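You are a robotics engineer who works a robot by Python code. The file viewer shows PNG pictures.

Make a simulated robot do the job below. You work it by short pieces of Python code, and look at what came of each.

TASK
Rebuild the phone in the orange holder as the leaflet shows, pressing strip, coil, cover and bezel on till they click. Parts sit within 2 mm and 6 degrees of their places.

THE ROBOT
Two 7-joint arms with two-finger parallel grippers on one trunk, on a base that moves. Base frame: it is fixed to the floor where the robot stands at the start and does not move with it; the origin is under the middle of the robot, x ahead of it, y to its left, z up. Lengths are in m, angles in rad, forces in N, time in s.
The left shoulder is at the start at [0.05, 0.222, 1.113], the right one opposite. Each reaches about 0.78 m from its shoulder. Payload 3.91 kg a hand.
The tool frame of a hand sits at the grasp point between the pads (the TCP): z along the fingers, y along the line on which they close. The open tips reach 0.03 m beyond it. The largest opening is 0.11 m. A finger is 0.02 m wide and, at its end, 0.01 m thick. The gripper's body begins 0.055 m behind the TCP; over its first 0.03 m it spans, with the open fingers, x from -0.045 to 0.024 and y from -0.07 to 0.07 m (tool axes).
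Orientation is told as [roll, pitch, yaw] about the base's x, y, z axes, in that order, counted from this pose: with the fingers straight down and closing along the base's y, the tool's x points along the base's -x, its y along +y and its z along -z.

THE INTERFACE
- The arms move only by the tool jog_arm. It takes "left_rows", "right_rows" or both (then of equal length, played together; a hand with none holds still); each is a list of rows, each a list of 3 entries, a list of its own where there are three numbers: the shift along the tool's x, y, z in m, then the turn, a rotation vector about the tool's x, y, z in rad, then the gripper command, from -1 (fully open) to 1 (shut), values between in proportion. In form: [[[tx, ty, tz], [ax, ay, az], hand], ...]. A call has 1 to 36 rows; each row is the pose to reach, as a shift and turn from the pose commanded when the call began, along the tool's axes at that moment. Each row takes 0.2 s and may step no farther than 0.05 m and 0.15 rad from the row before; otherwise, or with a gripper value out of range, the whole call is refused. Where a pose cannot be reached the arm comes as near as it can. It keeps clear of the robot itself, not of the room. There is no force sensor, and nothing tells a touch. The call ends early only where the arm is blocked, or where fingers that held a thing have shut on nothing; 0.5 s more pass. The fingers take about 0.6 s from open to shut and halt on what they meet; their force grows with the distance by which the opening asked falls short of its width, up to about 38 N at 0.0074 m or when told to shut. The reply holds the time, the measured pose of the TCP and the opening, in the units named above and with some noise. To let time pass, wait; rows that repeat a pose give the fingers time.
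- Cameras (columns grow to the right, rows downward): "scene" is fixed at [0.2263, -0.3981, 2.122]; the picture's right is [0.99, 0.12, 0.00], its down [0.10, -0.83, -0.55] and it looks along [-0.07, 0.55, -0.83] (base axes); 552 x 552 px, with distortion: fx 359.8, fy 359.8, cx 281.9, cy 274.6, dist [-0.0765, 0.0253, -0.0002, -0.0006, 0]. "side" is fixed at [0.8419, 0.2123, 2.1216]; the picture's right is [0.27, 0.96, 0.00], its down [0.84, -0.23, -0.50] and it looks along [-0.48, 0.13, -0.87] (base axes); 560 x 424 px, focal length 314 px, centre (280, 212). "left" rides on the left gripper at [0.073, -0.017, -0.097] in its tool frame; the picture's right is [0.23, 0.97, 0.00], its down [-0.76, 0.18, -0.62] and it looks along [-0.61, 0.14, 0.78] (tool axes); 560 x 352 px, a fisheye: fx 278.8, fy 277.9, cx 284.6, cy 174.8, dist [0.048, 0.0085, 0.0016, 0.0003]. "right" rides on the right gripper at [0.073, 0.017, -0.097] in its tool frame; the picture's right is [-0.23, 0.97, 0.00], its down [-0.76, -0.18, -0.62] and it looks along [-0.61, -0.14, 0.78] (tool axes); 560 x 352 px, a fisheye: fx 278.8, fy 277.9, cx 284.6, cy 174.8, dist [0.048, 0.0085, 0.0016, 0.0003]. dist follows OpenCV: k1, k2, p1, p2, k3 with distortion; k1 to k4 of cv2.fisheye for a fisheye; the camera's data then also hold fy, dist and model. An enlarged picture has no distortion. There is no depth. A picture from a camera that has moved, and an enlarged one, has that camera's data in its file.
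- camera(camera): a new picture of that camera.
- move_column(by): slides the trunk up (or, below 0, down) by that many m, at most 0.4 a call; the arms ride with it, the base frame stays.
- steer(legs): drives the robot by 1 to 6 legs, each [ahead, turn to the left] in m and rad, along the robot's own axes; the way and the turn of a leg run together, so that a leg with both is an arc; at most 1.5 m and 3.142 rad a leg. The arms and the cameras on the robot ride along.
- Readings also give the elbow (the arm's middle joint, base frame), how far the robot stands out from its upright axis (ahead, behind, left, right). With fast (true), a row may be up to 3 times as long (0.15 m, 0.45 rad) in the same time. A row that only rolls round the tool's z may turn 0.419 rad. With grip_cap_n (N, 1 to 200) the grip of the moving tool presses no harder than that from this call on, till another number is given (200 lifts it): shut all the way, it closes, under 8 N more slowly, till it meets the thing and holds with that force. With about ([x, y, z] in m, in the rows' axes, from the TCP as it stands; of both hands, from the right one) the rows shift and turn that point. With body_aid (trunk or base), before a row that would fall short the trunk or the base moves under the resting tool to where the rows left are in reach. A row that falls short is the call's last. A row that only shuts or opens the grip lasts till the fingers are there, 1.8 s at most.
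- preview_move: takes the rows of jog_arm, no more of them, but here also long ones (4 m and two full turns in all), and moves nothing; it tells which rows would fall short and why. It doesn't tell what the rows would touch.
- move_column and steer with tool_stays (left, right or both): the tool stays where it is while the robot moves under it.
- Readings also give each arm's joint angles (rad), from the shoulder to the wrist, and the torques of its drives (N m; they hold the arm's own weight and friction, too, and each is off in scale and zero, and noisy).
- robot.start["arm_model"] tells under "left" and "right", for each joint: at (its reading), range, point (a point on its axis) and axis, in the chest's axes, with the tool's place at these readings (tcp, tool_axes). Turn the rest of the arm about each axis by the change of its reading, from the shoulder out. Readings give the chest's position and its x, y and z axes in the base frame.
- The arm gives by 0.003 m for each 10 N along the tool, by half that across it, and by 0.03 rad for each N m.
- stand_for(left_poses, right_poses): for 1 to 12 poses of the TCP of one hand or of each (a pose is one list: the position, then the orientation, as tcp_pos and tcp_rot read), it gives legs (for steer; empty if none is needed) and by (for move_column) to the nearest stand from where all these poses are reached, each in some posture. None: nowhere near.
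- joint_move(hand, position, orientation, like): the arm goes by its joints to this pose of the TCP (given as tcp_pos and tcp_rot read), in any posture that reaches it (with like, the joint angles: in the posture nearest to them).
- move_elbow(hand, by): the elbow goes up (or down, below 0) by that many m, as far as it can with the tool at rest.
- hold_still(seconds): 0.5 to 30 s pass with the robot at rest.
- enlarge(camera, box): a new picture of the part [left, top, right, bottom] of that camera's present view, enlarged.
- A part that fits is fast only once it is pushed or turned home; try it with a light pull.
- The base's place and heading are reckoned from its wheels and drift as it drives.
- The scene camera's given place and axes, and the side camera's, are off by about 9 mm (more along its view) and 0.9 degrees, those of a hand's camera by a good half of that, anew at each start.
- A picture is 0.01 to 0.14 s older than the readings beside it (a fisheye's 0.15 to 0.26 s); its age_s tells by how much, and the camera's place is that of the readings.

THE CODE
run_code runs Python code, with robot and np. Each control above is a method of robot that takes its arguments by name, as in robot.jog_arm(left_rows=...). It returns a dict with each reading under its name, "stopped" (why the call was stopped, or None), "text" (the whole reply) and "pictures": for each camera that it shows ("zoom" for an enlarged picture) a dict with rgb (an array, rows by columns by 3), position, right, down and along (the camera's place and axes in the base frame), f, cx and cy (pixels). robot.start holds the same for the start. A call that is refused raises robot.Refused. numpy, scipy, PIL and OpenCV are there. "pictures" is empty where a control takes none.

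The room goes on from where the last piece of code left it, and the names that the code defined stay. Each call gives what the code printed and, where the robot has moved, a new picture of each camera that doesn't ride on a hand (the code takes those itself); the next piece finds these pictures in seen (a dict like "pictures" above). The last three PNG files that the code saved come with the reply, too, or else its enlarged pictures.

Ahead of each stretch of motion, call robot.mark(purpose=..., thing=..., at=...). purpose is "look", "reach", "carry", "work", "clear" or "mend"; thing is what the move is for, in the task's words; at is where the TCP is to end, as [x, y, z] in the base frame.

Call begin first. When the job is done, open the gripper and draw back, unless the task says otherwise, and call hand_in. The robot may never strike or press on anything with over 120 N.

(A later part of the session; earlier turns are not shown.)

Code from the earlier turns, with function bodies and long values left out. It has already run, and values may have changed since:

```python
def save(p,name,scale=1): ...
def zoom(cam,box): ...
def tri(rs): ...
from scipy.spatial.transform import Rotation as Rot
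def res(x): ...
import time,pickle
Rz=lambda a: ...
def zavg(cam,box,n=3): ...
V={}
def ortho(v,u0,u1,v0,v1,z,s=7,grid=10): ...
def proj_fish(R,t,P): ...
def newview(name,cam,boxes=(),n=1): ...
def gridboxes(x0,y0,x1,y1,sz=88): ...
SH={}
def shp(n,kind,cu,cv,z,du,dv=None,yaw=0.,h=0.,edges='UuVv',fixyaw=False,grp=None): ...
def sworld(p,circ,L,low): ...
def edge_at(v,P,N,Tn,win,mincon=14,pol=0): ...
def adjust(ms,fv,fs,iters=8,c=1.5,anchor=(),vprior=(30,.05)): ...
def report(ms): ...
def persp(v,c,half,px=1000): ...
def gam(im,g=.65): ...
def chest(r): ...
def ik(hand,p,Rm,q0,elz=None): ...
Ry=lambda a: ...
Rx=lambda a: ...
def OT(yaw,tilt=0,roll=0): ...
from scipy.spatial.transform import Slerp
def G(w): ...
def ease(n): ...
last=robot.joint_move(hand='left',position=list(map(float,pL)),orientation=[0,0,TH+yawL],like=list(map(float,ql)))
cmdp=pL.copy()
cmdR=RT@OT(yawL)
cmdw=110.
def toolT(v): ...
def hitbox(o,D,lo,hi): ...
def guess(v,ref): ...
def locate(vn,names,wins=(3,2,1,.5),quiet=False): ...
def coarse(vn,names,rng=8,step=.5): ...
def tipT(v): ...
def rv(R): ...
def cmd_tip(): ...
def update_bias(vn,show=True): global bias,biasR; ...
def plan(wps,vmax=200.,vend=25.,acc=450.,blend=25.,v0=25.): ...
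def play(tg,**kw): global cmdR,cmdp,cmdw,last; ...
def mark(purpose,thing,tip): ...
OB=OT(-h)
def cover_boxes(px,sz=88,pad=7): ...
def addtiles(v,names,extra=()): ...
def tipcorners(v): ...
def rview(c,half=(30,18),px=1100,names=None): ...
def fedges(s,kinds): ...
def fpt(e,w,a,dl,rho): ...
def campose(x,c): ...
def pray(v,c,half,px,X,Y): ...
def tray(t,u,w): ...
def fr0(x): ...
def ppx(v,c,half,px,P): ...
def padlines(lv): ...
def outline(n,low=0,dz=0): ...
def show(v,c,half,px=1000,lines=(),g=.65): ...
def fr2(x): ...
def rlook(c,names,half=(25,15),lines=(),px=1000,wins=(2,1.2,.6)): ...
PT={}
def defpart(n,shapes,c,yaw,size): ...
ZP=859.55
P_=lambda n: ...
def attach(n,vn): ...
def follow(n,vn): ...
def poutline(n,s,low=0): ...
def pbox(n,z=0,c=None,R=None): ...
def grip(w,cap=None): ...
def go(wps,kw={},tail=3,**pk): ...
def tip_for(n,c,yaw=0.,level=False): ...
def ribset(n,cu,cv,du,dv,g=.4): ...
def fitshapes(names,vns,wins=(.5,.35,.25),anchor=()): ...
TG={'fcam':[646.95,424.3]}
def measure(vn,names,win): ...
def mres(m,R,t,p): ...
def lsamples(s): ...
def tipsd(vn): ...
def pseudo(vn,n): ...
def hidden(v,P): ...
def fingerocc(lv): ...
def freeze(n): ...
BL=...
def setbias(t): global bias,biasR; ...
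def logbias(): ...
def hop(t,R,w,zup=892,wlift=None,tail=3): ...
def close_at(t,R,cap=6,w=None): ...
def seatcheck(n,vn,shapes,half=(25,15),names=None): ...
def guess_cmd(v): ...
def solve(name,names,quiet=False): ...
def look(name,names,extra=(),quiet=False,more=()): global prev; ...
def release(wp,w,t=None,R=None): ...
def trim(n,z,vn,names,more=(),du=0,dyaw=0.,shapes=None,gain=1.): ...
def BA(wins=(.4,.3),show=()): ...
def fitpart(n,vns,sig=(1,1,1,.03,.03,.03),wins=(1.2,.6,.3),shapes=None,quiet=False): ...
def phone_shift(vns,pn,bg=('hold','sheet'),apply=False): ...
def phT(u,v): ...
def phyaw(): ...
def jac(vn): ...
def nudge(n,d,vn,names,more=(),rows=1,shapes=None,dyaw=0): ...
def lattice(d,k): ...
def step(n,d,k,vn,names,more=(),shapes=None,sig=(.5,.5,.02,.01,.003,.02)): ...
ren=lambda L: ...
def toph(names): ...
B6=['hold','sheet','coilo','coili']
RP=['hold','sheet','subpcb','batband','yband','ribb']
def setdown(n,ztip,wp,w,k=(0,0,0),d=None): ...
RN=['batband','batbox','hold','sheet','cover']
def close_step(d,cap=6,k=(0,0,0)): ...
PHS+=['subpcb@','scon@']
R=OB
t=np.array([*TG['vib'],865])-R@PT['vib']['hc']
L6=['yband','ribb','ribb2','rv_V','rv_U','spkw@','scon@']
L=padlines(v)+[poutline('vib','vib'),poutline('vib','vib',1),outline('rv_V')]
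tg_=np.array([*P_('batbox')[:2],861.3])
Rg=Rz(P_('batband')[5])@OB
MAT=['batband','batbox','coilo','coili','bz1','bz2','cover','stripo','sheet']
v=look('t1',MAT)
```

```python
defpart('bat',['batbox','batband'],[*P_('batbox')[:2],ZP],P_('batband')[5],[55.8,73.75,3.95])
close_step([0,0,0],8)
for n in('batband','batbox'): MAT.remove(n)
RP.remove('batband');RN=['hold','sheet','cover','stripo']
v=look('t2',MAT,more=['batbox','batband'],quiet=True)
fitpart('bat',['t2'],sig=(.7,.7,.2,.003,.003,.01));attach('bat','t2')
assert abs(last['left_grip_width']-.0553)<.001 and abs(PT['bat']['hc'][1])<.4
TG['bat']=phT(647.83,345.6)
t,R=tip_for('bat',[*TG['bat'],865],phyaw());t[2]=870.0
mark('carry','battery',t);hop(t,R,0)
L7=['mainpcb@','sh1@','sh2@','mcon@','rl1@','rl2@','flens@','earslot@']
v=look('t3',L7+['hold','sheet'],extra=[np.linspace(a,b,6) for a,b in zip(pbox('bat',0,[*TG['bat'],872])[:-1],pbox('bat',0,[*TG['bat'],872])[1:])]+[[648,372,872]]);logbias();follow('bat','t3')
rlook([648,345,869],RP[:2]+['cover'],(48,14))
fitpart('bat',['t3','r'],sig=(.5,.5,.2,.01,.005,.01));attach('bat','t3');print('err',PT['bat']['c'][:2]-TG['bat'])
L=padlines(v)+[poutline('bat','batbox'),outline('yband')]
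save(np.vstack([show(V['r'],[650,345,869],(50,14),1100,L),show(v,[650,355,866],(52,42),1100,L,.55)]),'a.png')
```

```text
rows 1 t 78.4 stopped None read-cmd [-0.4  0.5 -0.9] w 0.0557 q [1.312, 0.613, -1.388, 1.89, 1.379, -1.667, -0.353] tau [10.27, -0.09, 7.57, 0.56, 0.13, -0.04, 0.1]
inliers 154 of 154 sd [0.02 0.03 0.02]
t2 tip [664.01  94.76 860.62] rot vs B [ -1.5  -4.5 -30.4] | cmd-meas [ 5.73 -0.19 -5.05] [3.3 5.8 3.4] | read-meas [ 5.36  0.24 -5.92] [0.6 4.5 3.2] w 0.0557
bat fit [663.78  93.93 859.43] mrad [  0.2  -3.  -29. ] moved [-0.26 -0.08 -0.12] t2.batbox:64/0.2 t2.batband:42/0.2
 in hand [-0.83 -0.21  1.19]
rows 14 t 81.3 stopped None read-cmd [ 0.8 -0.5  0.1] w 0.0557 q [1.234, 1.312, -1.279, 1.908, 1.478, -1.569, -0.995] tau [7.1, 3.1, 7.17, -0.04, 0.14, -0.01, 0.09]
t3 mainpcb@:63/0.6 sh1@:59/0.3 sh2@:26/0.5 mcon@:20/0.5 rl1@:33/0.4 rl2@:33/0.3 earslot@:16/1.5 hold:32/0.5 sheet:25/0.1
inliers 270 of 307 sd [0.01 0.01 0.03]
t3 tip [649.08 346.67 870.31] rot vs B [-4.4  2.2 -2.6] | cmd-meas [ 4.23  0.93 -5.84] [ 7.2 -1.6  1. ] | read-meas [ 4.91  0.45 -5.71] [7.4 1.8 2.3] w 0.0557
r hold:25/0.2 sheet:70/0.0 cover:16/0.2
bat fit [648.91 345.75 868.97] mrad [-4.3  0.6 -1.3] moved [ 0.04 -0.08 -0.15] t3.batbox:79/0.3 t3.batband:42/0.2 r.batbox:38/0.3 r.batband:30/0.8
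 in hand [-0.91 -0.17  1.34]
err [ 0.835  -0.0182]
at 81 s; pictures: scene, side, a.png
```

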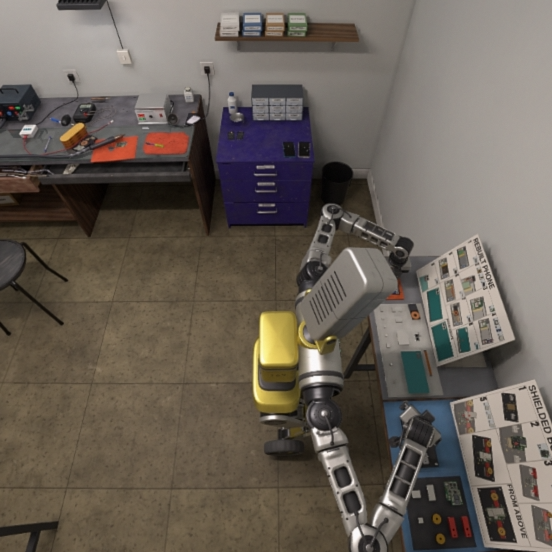

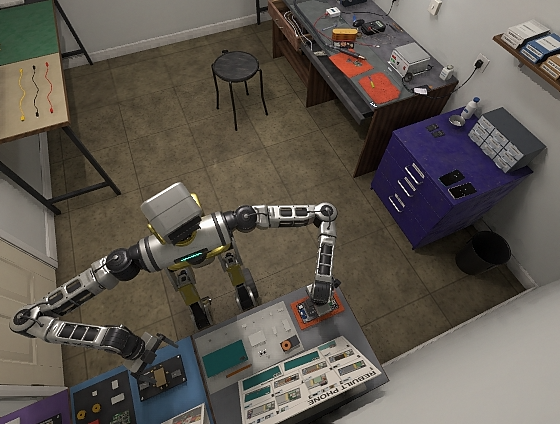

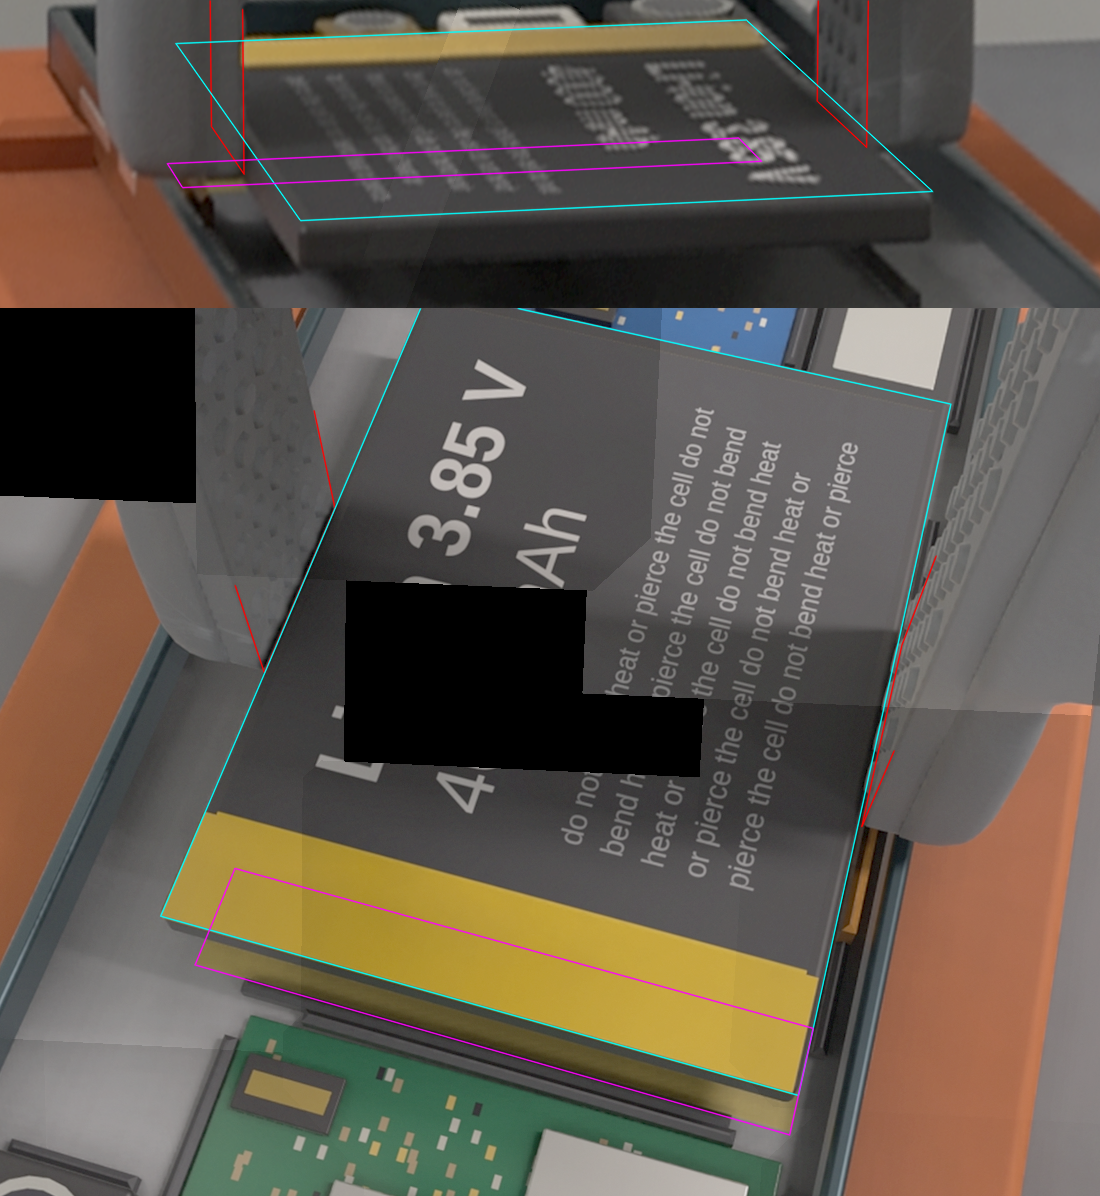

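```python
L7=['mainpcb@','sh1@','sh2@','mcon@','rl1@','rl2@']
def edgepts(n,c,k=7): B=pbox(n,0,c);return np.vstack([np.linspace(a,b,k) for a,b in zip(B[:-1],B[1:])])
def step(n,d,k,vn,names,more=(),shapes=None,sig=(.5,.5,.02,.01,.003,.02),extra=()):
    p1,R1,w=lattice(d,k);nr=max(1,int(np.ceil(np.linalg.norm(d)/3.0)));sl=Slerp([0,1],Rot.from_matrix([cmdR,R1]))
    tg=[(cmdp+(p1-cmdp)*(i+1)/nr,sl((i+1)/nr).as_matrix(),w) for i in range(nr)];play(tg+[tg[-1]]*2);time.sleep(.8)
    v=look(vn,names,more=more,quiet=True,extra=[edgepts(n,PT[n]['c']+d+[0,0,PT[n]['size'][2]])]+list(extra));follow(n,vn)
    fitpart(n,[vn],sig=sig,shapes=shapes);attach(n,vn);e=PT[n]['c'][:2]-TG[n][:2];print('err',e)
    save(show(v,PT[n]['c'],(28,18),500,[pbox(n)],.55),'a.png');return e
e=step('bat',[-1,0,-3],[0,0,0],'t4',L7+['hold','sheet'],extra=[[648,372,870]])
if abs(e).max()<.5:
    release(56,62);v=look('t5',L7+['hold','sheet','spkw@','scon@'],extra=[edgepts('bat',[*TG['bat'],865]),[648,372,865],[681,295,864]]);seatcheck('bat','t5',['batbox','batband'],(52,50))
```

```text
rows 4 t 82.2 stopped None read-cmd [ 0.9 -0.2  0.4] w 0.0557 q [1.227, 1.316, -1.283, 1.911, 1.477, -1.56, -0.993] tau [6.83, 3.06, 7.43, 0.12, 0.13, -0.04, 0.12]
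inliers 265 of 288 sd [0.01 0.01 0.03]
t4 tip [647.94 346.85 867.33] rot vs B [-2.4  2.7 -2.5] | cmd-meas [ 4.37  0.74 -5.85] [ 5.3 -2.1  0.9] | read-meas [ 5.18  0.58 -5.43] [5.4 1.3 2.3] w 0.0557
bat fit [647.75 345.92 866.01] mrad [-4.  -0.5 -0.4] moved [-0.02 -0.02  0.02] t4.batbox:83/0.2 t4.batband:42/0.2
 in hand [-0.93 -0.19  1.32]
err [-0.3228  0.1553]
rows 3 t 83.0 stopped None read-cmd [ 0.9 -0.2  0.3] w 0.0624 q [1.227, 1.316, -1.283, 1.911, 1.475, -1.56, -0.993] tau [6.77, 2.9, 7.04, 0.07, 0.12, 0.01, 0.1]
t5 mainpcb@:63/0.3 sh1@:58/0.2 sh2@:26/0.2 mcon@:20/0.3 rl1@:33/0.9 rl2@:33/0.5 hold:38/0.3 sheet:24/0.1 spkw@:44/0.3 scon@:20/0.2
inliers 330 of 359 sd [0.01 0.01 0.01]
t5 tip [647.76 346.73 866.99] rot vs B [-0.6  3.  -3.8] | cmd-meas [ 4.56  0.86 -5.51] [ 3.5 -2.4  2.2] | read-meas [ 5.37  0.7  -5.19] [3.6 1.  3.6] w 0.0624
r hold:24/0.1 sheet:70/0.0 yband:22/0.9 ribb:28/0.3
bat fit [647.76 345.82 860.81] mrad [-0.6 -6.2  3.4] moved [-0.31  0.05  0.01] t5.batbox:83/0.4 t5.batband:41/0.7 r.batbox:74/0.7 r.batband:29/0.4
off [-0.31  0.05]
at 83 s; pictures: scene, side, a.png
```

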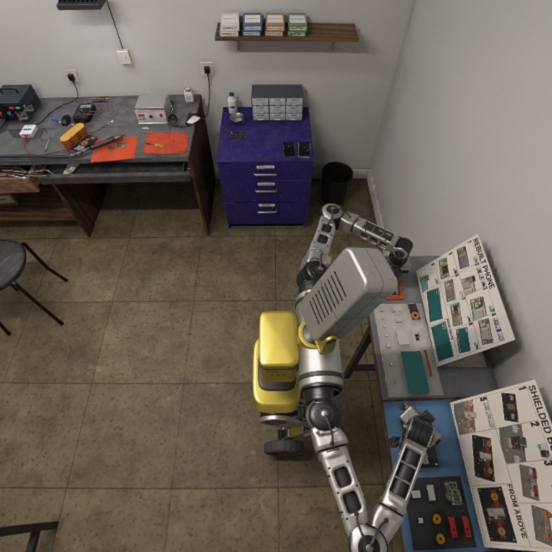

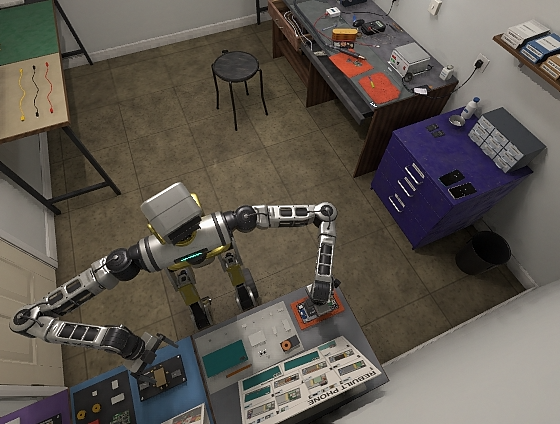

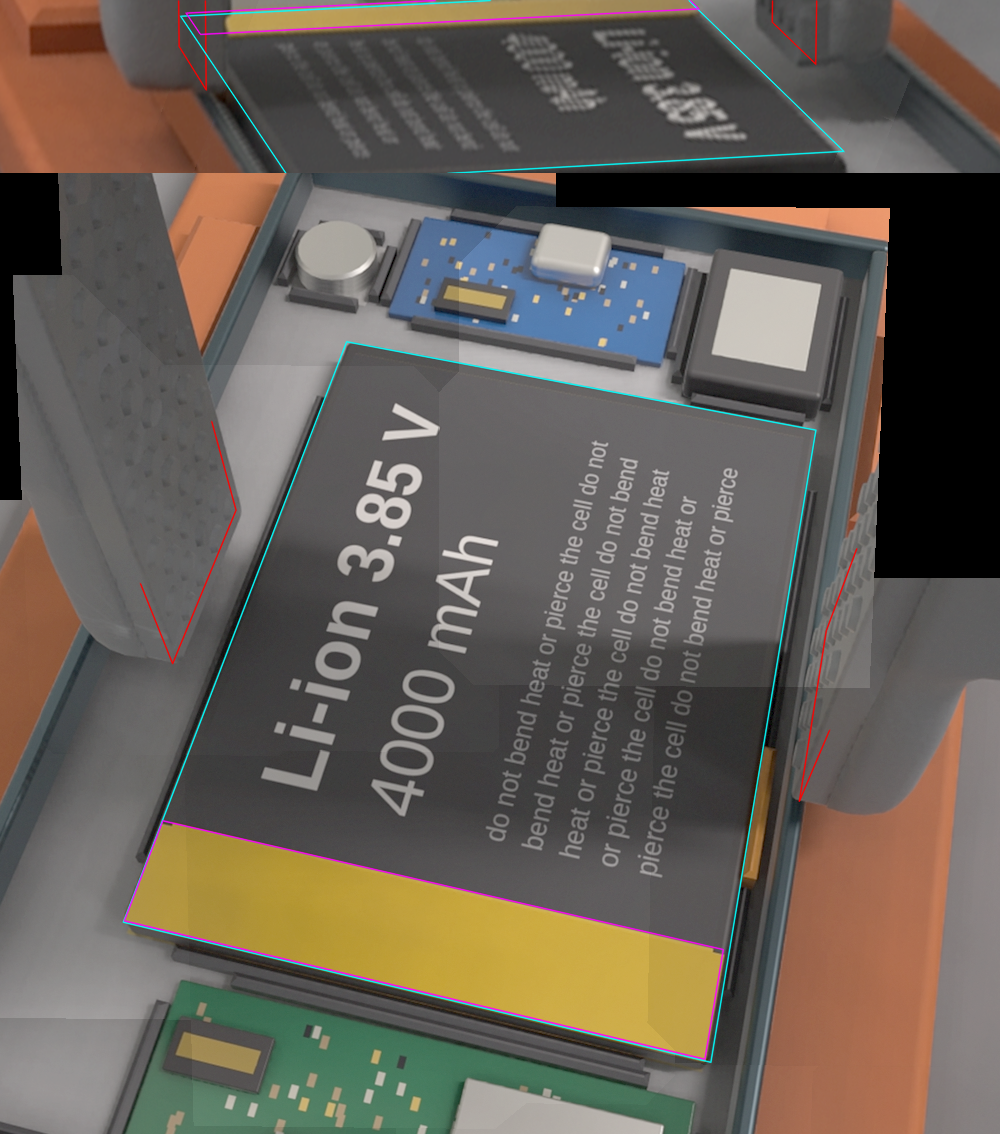

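```python
freeze('bat');PHS+=['batbox@','batband@']
V['rt5']=V['r']
fitshapes(['mcon@','scon@'],['t5','m11','b4','rt5'],(.3,.2),anchor=[('mcon@',2),('scon@',2)])
print(P_('stripo'),P_('cover'))
tg_=np.array([*P_('stripo')[:2],856.5]);Rg=Rz(P_('stripo')[5])@OB
mark('reach','strip',tg_-[0,0,2.5]);hop(tg_,Rg,15.5,zup=895)
SH['stripo']['n']=50;SH['cover']['n']=50
MAT=['bz1','bz2','cover','stripo']
shp('cwin','near',710.6,19.9,860.69,12,24.2)
v=look('p1',MAT,more=['cwin','stripbox']);logbias()
save(v['full'],'b.png',1.6)
save(show(v,[738,-5,856],(36,36),1000,padlines(v)+[outline('stripo'),outline('cover'),outline('cwin')]),'a.png')
```

```text
mcon@ [663.208 391.68  862.648   7.352   2.137  -0.001   0.   ] 20/0.1 20/0.1 20/0.7
scon@ [663.08  297.112 862.865   7.377   2.141  -0.014   0.   ] 20/0.2 20/0.1 17/0.8
[743.3524  -7.2349 855.1092   8.943   89.676    0.008    0.    ] [684.4526 -39.9    860.705   75.4927 155.3112  -0.0008   0.    ]
rows 17 t 86.5 stopped None read-cmd [-0.2  0.5 -0.4] w 0.0145 q [1.374, 0.188, -1.422, 1.323, 1.358, -1.632, -0.452] tau [12.67, -1.13, 6.57, 0.36, 0.13, -0.09, 0.11]
p1 cover:32/0.1 stripo:51/0.3
inliers 82 of 83 sd [0.08 0.25 0.28]
p1 tip [741.15  -7.86 858.09] rot vs B [ 58.6 -14.5  14.6] | cmd-meas [ 7.76  1.16 -7.22] [-56.7  15.9  -3.5] | read-meas [ 7.6   1.7  -7.59] [-56.7  16.3  -3.7] w 0.0145
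at 87 s; pictures: scene, side, b.png, a.png
```

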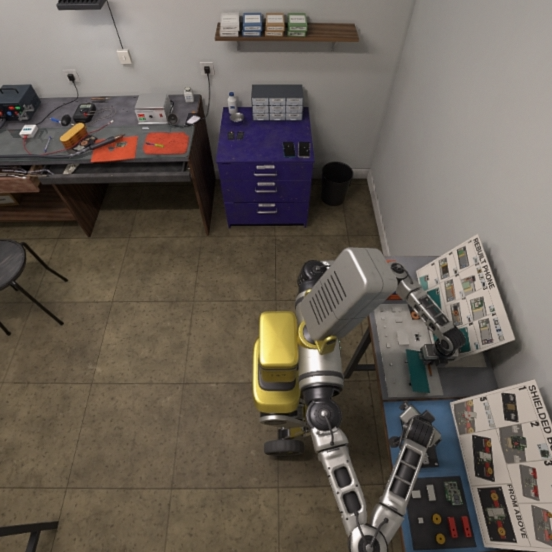

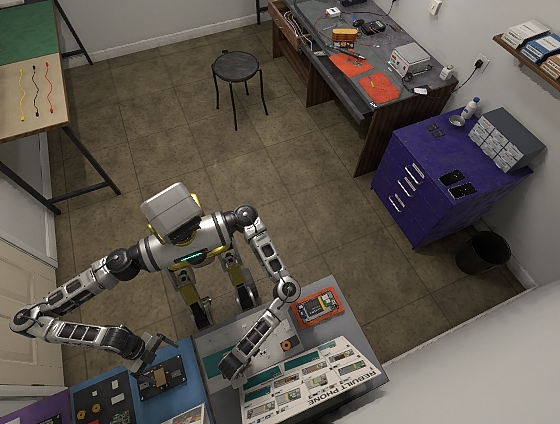

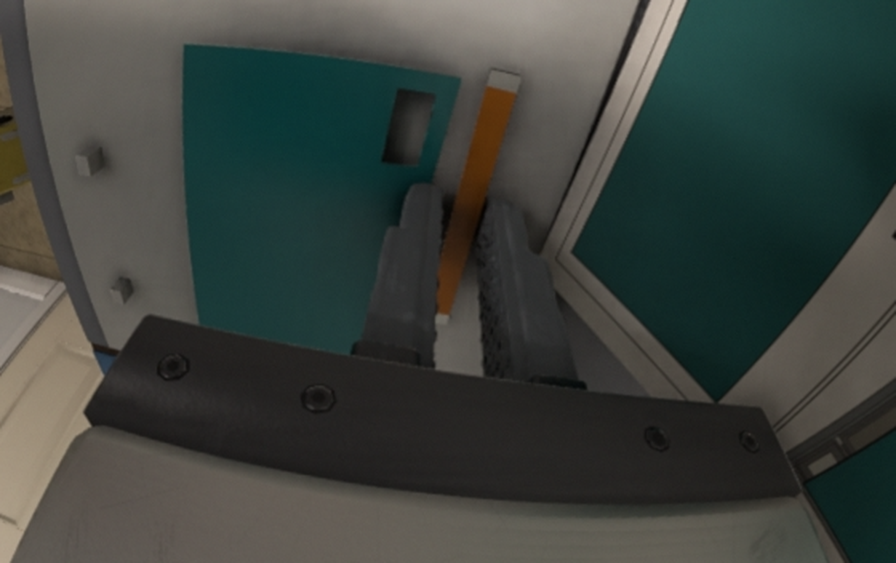

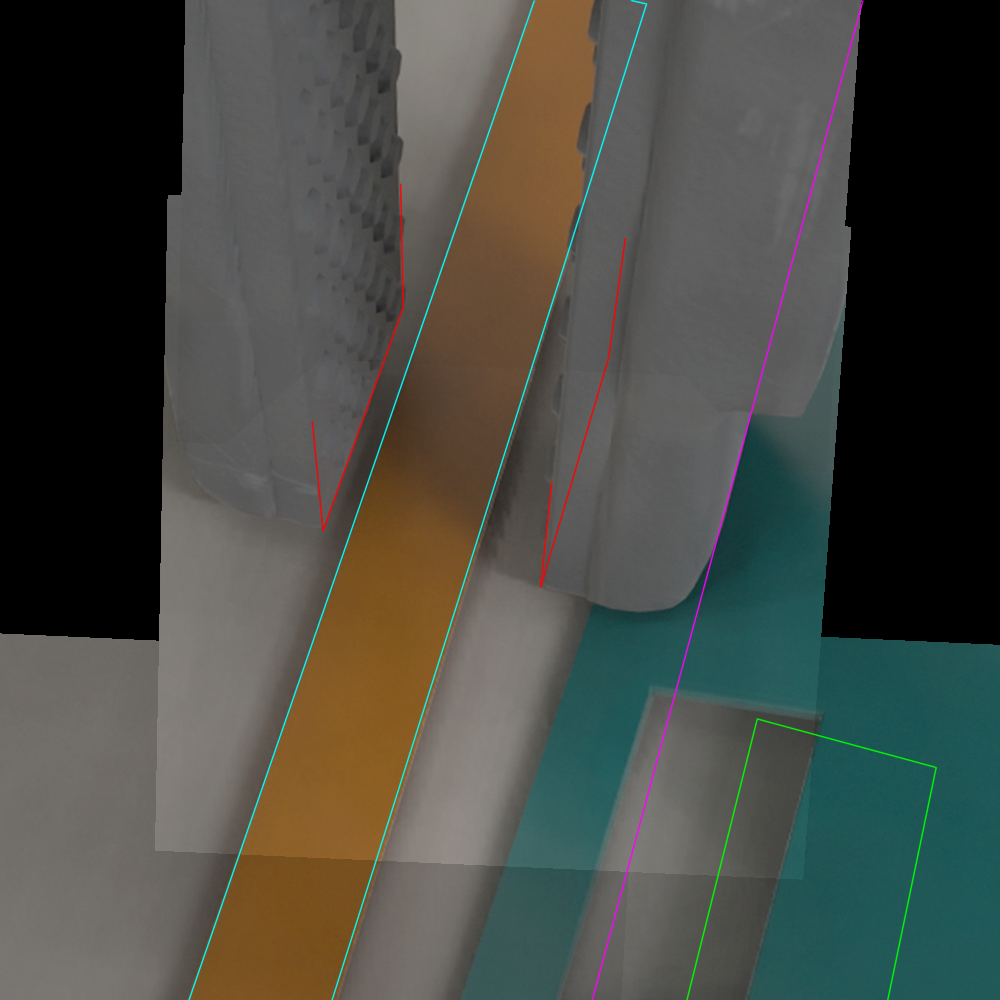

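```python
BL.pop();setbias(tg_)
save(gam(zavg('right',[300,50,460,170],2)['rgb']),'a.png',2)
save(zavg('scene',[385,330,465,410],2),'b.png',1.8)
save(zavg('side',[185,315,285,391],2),'c.png',2)
```

```text
at 87 s; pictures: a.png, b.png, c.png
```

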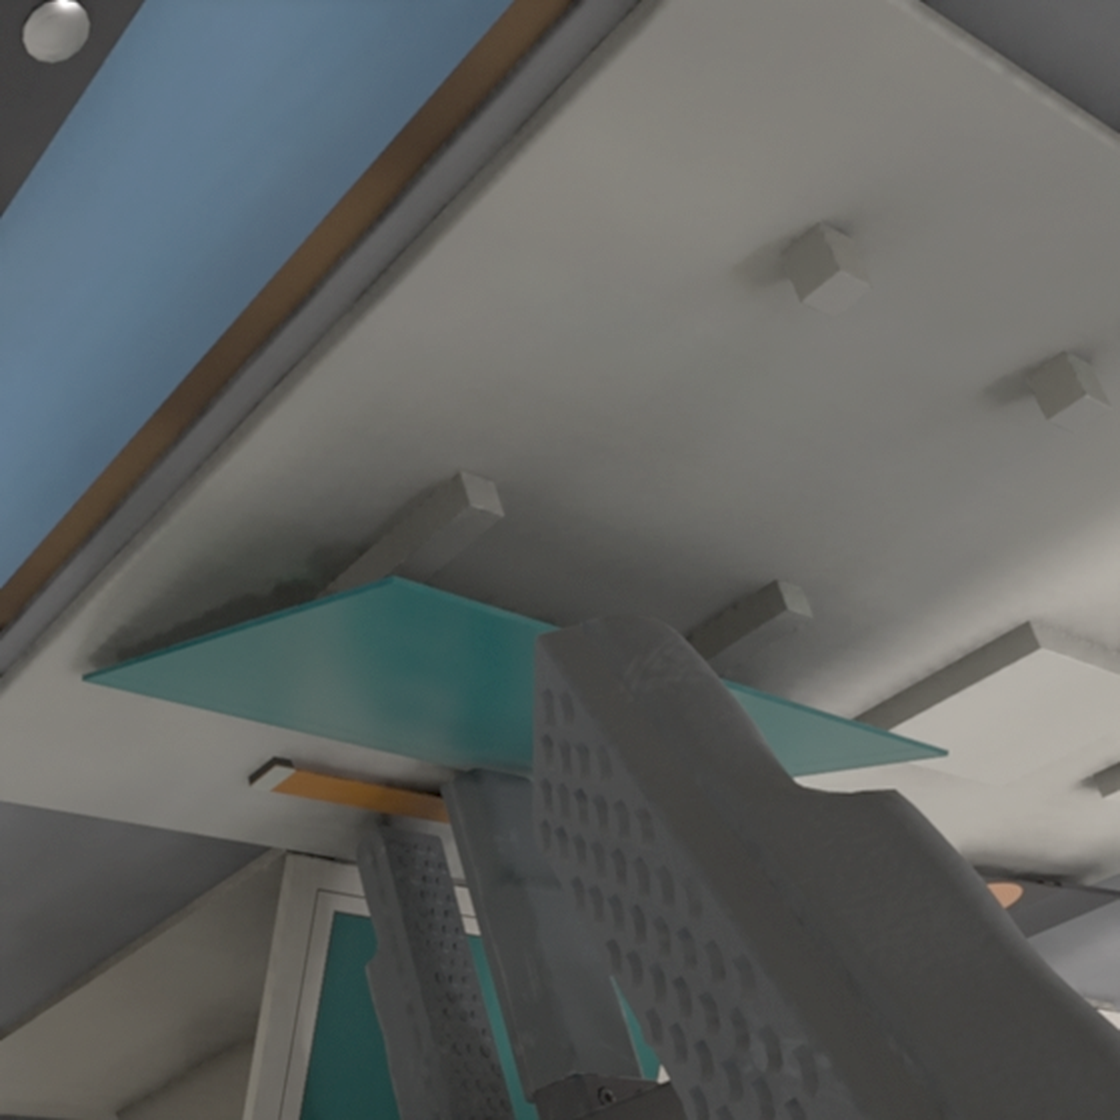

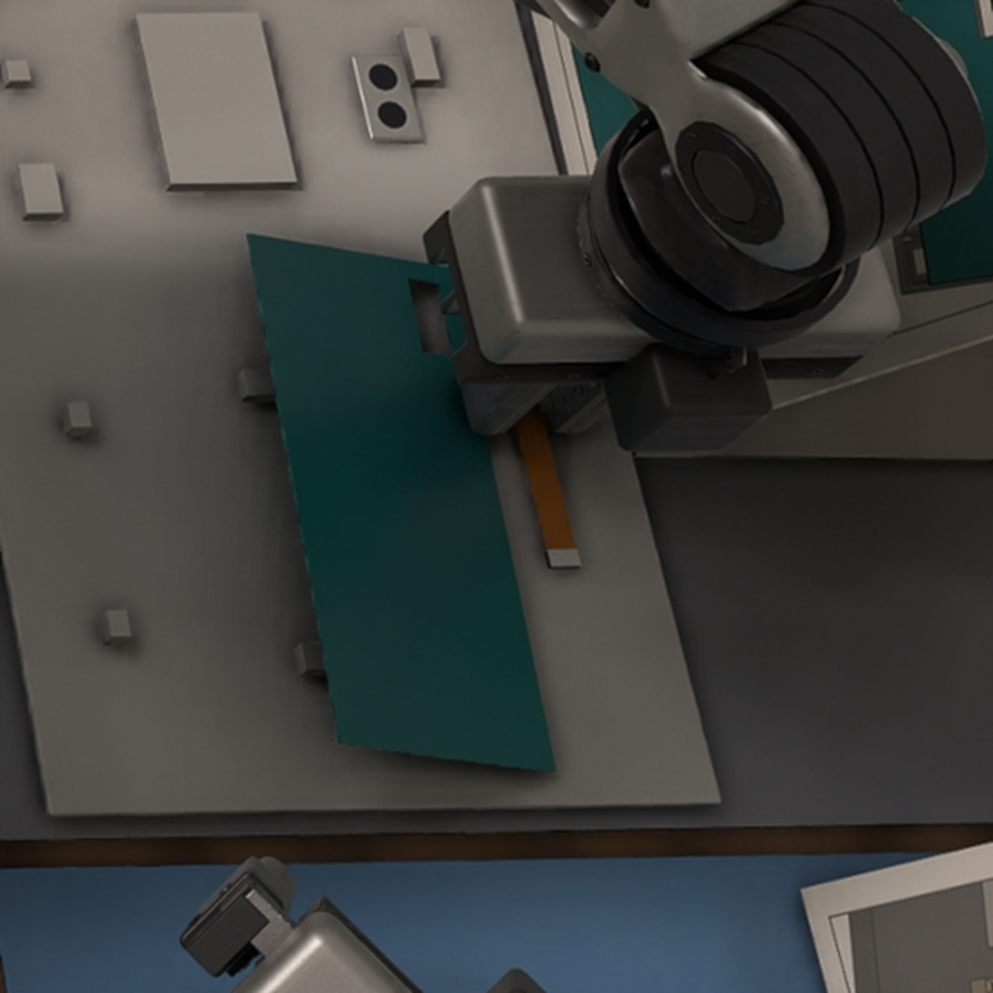

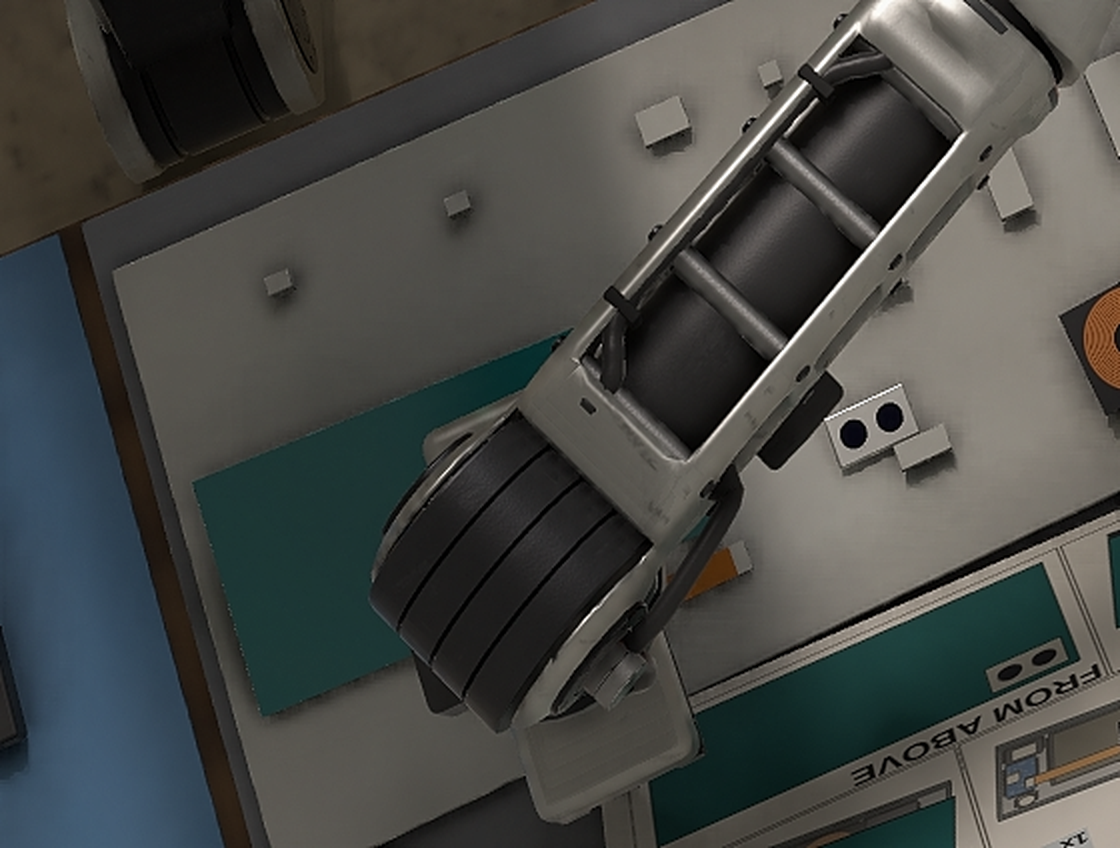

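```python
v=V['p1'];guess_cmd(v)
v['tiles']+=[zoom('left',b) for b in [[0,0,88,88],[10,70,98,158],[30,140,118,228],[280,10,368,98],[100,10,188,98],[190,20,278,108],[100,90,188,178],[240,150,328,238],[350,0,438,88],[320,80,408,168]]]
shp('plug1','far',743.0,40.1,855.25,8.95,4.98,yaw=.008);shp('plug2','far',743.73,-54.55,855.25,8.95,4.98,yaw=.008)
fitshapes(['plug1','plug2','ped3','ped4'],['left1','right1','right0','right2','side0','scene0','rf1'],(.6,.4,.3))
shp('sheet2','flat',665.0,0,847.55,220.08,300,edges='u',fixyaw=True);SH['sheet2'].update(n=60,pol=-1);P_('sheet2')[[0,2,3]]=P_('sheet')[[0,2,3]]
shp('stripe','flat',*P_('stripo')[:5],yaw=.008,edges='Vv')
N1=['stripo','stripe','plug1','ped3','ped4','sheet2']
print(coarse('p1',['stripo','stripe','plug1'],5))
for w in(1.5,1,.6,.4,.3):
    m=measure('p1',N1,w);adjust(m,['p1'],[],c=max(1,2*w),vprior=(2,.004))
report(m);update_bias('p1');print(tipsd('p1'))
r=newview('r','right',gridboxes(300,50,460,170,70));r['R']=V['rt5']['R'].copy();r['t']=V['rt5']['t'].copy()
sv=dict(V['scene0']);sv['tiles']=[zavg('scene',[385,330,465,410],2)];V['sc']=sv
defpart('cov',['cover'],[*P_('cover')[:2],860.7],P_('cover')[5],[75.8,155.55,.8])
cs=[]
for a,b in(((392,578),(338,742)),((85,679),(555,771)),((948,752),(247,234))):
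    zr=zoom('right',[300,50,460,170]) if not cs else zr
    P,e=tri([(r['t']*1000,r['R']@tray(zr,a[0]/2-.25,a[1]/2-.25)),(sv['t']*1000,sv['R']@tray(sv['tiles'][0],b[0]/1.8-.22,b[1]/1.8-.22))]);cs.append(P);print(P,e)
save(show(r,[728,-20,858],(36,20),1200,padlines(v)+[outline('stripo')]),'a.png')
save(show(v,[738,-5,856],(30,30),900,padlines(v)+[outline('stripo')]),'b.png')
```

```text
plug1 [742.915  40.099 855.236   9.292   5.225   0.01    0.   ] 12/0.0 12/0.2 12/0.5 12/0.0 5/0.3
plug2 [743.763 -54.545 855.253   9.153   5.229   0.004   0.   ] 12/0.1 12/0.1 8/0.2 9/0.4 12/0.1 12/0.2 10/0.4
ped3 [602.711  -9.981 861.35    5.973   7.849   0.004   0.   ] 7/0.2 10/0.0 8/0.1 12/0.1 10/0.1
ped4 [602.618 -73.597 861.265   6.023   8.057   0.002   0.   ] 12/0.1 5/0.1 12/0.0 12/0.0
(array([ 1.7, -0.3,  0.4]), 28.9, 6.7)
p1 stripo:50/0.4 stripe:10/0.2 plug1:12/1.3 ped3:3/0.7 sheet2:6/0.4
p1 tip [741.34  -6.52 857.3 ] rot vs B [ 7.8 -3.5  5. ] | cmd-meas [ 7.58 -0.18 -6.42] [-5.8  5.1  6. ] | read-meas [ 7.41  0.36 -6.8 ] [-5.8  5.5  5.8] w 0.0145
[0.0237 0.0352 0.1064]
[ 653.3611 -114.9066  882.7801] [np.float64(1.0126827762933246), np.float64(1.0126827762932225)]
[ 725.3049 -117.0505  855.2558] [np.float64(0.06530351792929207), np.float64(0.06530351792938092)]
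[659.1547  39.5201 880.7859] [np.float64(0.37469661358015216), np.float64(0.37469661358021666)]
at 87 s; pictures: a.png, b.png
```

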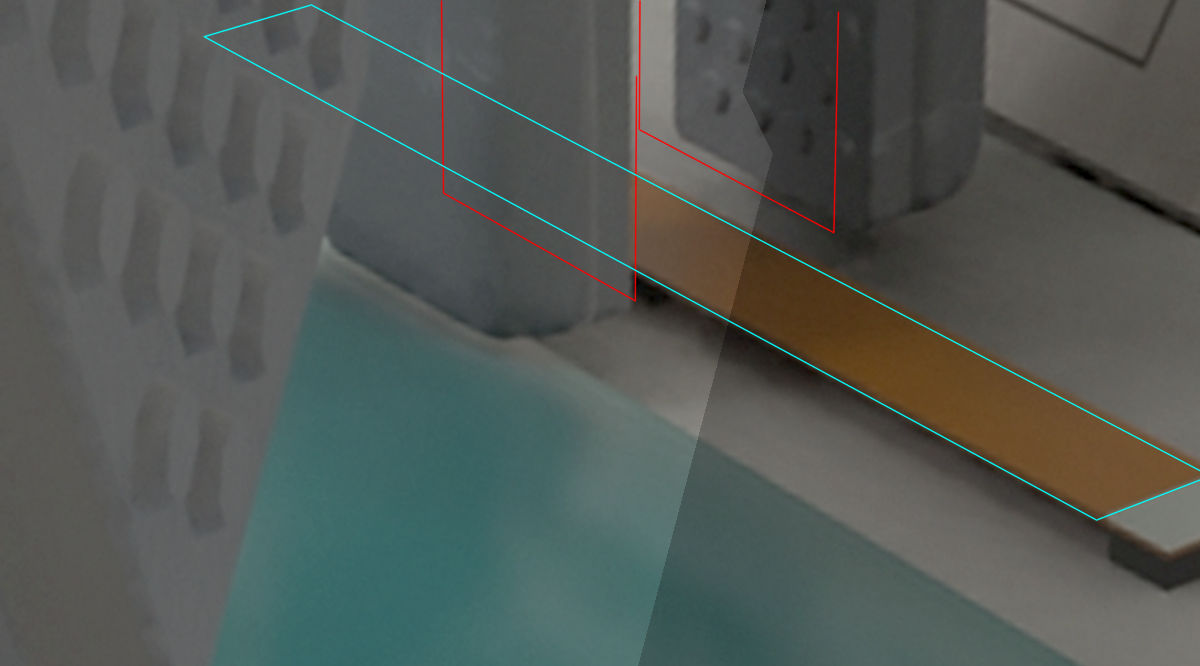

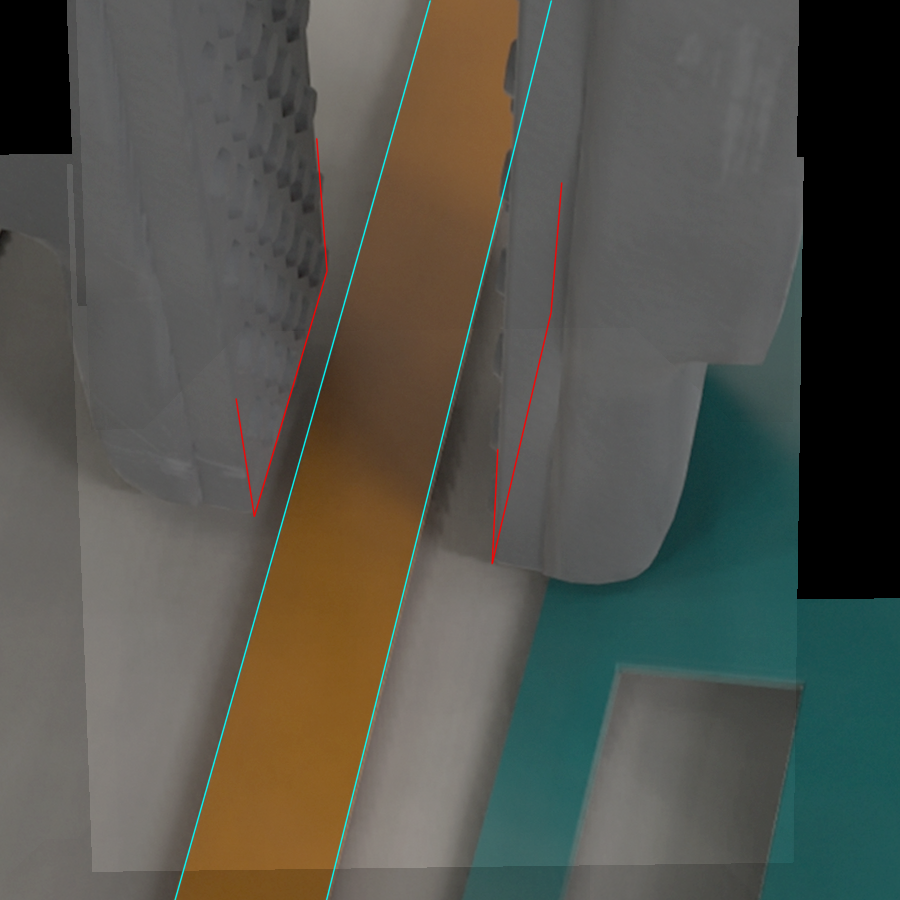

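```python
bias=np.array([6.5,0,-5.8]);biasR=np.array([.001,.002,.004])
c,Rc=cmd_tip();p=c-bias;R=Rot.from_rotvec(-biasR).as_matrix()@Rc
mark('mend','cover',p+[0,0,8]);go([(p+[0,0,8],R,cmdw)],kw=dict(grip_cap_n=30),vmax=6,vend=6,v0=5,tail=2)
v=newview('p2','left');guess_cmd(v);prev='p2'
v['tiles']=[zoom('left',b) for b in [[0,0,88,88],[10,70,98,158],[30,140,118,228],[280,0,368,88],[100,10,188,98],[190,10,278,98],[100,90,188,178],[120,140,208,228],[240,150,328,238],[230,80,318,168],[290,80,378,168]]]
print(coarse('p2',['stripo','stripe','plug1'],5))
for w in(1.5,1,.6,.4,.3):
    m=measure('p2',N1,w);adjust(m,['p2'],[],c=max(1,2*w),vprior=(2,.004))
report(m);update_bias('p2');print(tipsd('p2'))
r=newview('r','right',gridboxes(300,50,460,170,70));r['R']=V['rt5']['R'].copy();r['t']=V['rt5']['t'].copy()
sv['tiles']=[zavg('scene',[385,330,465,410],2)]
save(np.vstack([ortho(w,635,760,-130,50,860.7,4.5) for w in(sv,v)]),'a.png')
save(show(r,[728,-20,858],(36,20),1200,padlines(v)+[outline('stripo')]),'b.png')
```

```text
rows 9 t 88.4 stopped None read-cmd [ 0.6  0.1 -0.2] w 0.0145 q [1.386, 0.187, -1.412, 1.319, 1.367, -1.646, -0.456] tau [12.88, -1.2, 7.17, 0.72, 0.13, 0.0, 0.11]
(array([-0.,  0.,  0.]), 29.3, 5.6)
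p2 stripo:51/0.2 stripe:9/0.6 plug1:12/0.7 sheet2:10/0.1
p2 tip [742.65  -6.83 864.34] rot vs B [0.5 0.3 3.6] | cmd-meas [ 6.27  0.12 -5.46] [1.5 1.4 7.5] | read-meas [ 6.86  0.2  -5.64] [-0.5  1.7  7.2] w 0.0145
[0.0205 0.0277 0.0828]
at 88 s; pictures: scene, side, a.png, b.png
```

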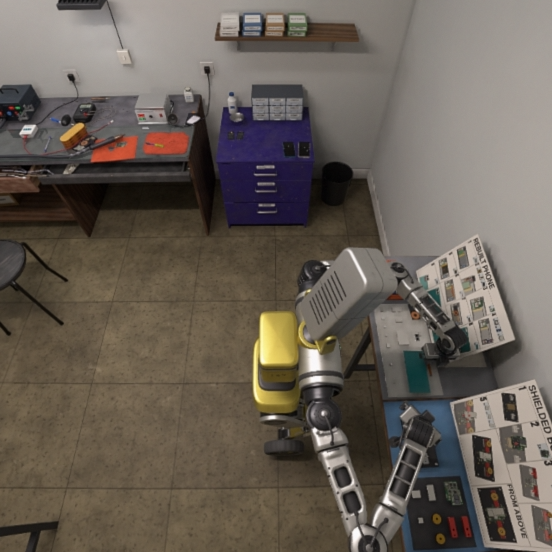

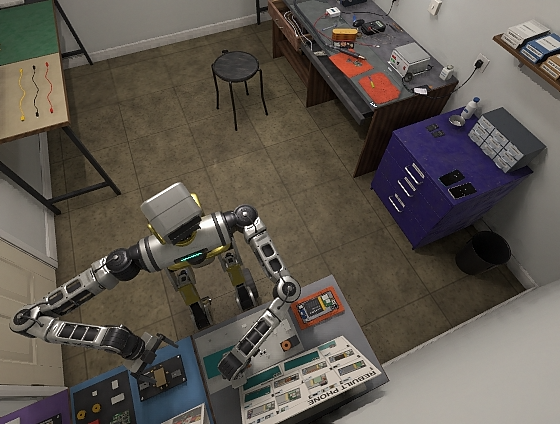

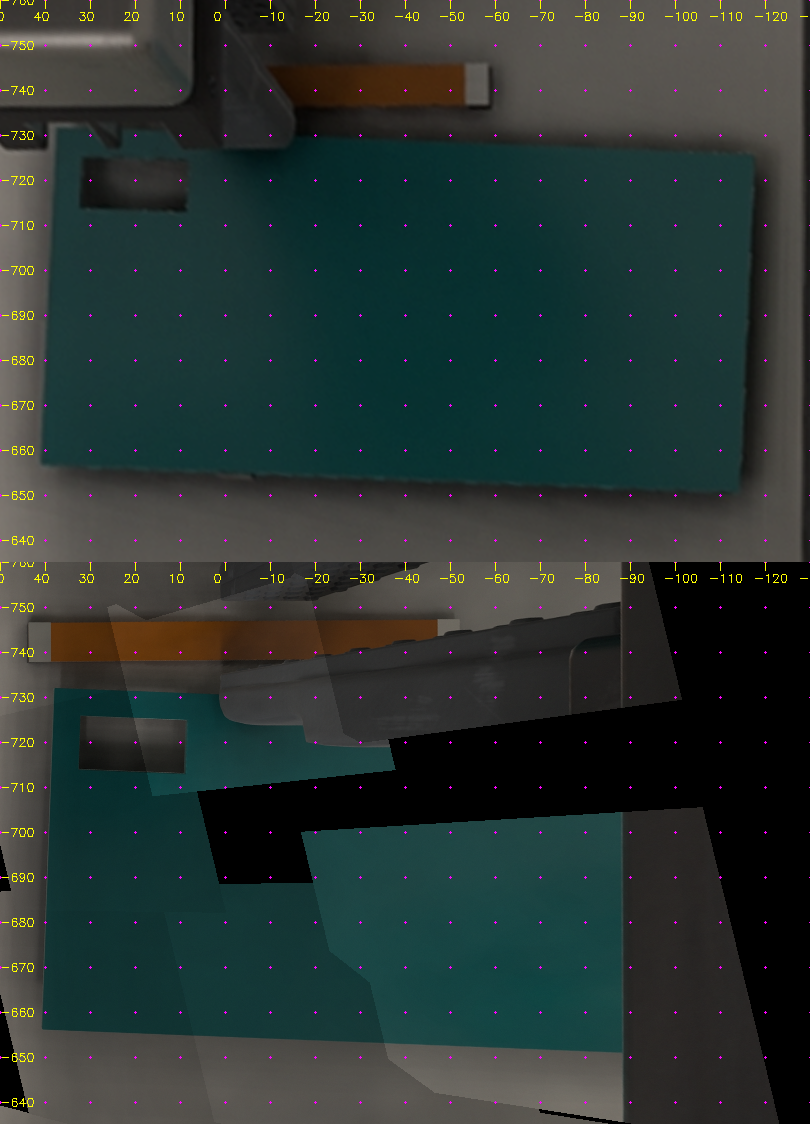

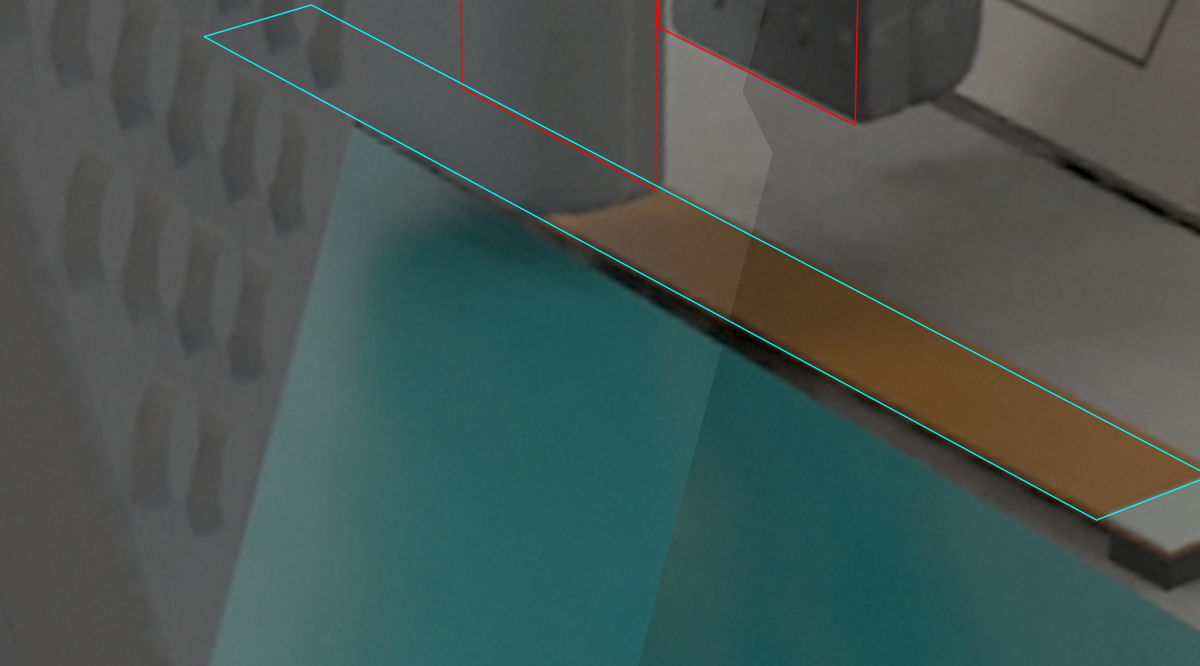

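```python
logbias();R=Rg
mark('mend','cover',[743.4,-7.2,857.3])
go([([752.5,-7,864.5],R,cmdw),([752.5,-7,857.4],R,cmdw),([737,-7,857.4],R,cmdw),([743.4,-7.2,857.2],R,cmdw)],vmax=18,vend=12,v0=10,blend=1.5,tail=2)
def look_strip(name):
    global prev
    v=newview(name,'left');guess_cmd(v);prev=name
    v['tiles']=[zoom('left',b) for b in [[0,0,88,88],[10,70,98,158],[30,140,118,228],[280,0,368,88],[100,10,188,98],[190,10,278,98],[100,90,188,178],[240,150,328,238],[230,80,318,168],[290,80,378,168]]]
    return v
v=look_strip('p3');print(coarse('p3',['stripo','stripe','plug1'],4))
for w in(1.5,1,.6,.4,.3):
    m=measure('p3',N1,w);adjust(m,['p3'],[],c=max(1,2*w),vprior=(2,.002))
report(m);update_bias('p3');print(tipsd('p3'))
def rstrip():
    r=newview('r','right',gridboxes(300,70,420,170,70));r['R']=V['rt5']['R'].copy();r['t']=V['rt5']['t'].copy();return r
r=rstrip()
save(ortho(v,635,765,-60,50,860.7,6),'a.png')
save(show(r,[735,-15,858],(30,16),1200,padlines(v)+[outline('stripo')]),'b.png')
```

```text
rows 13 t 91.1 stopped None read-cmd [-0.6 -1.2  0.3] w 0.0145 q [1.37, 0.182, -1.414, 1.312, 1.353, -1.637, -0.45] tau [12.8, -0.42, 6.75, 0.75, 0.15, -0.05, 0.16]
(array([ 0.9,  0.4, -0. ]), 28.7, 6.5)
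p3 stripo:48/0.2 stripe:9/0.7 plug1:12/0.8 sheet2:7/0.1
p3 tip [742.5   -7.72 856.93] rot vs B [ 0.8  2.  11.5] | cmd-meas [ 7.17  0.64 -5.19] [ 0.7 -0.7  4. ] | read-meas [ 6.51 -0.51 -4.93] [1.1 3.  5.3] w 0.0145
[0.0169 0.0283 0.0778]
at 91 s; pictures: scene, side, a.png, b.png
```

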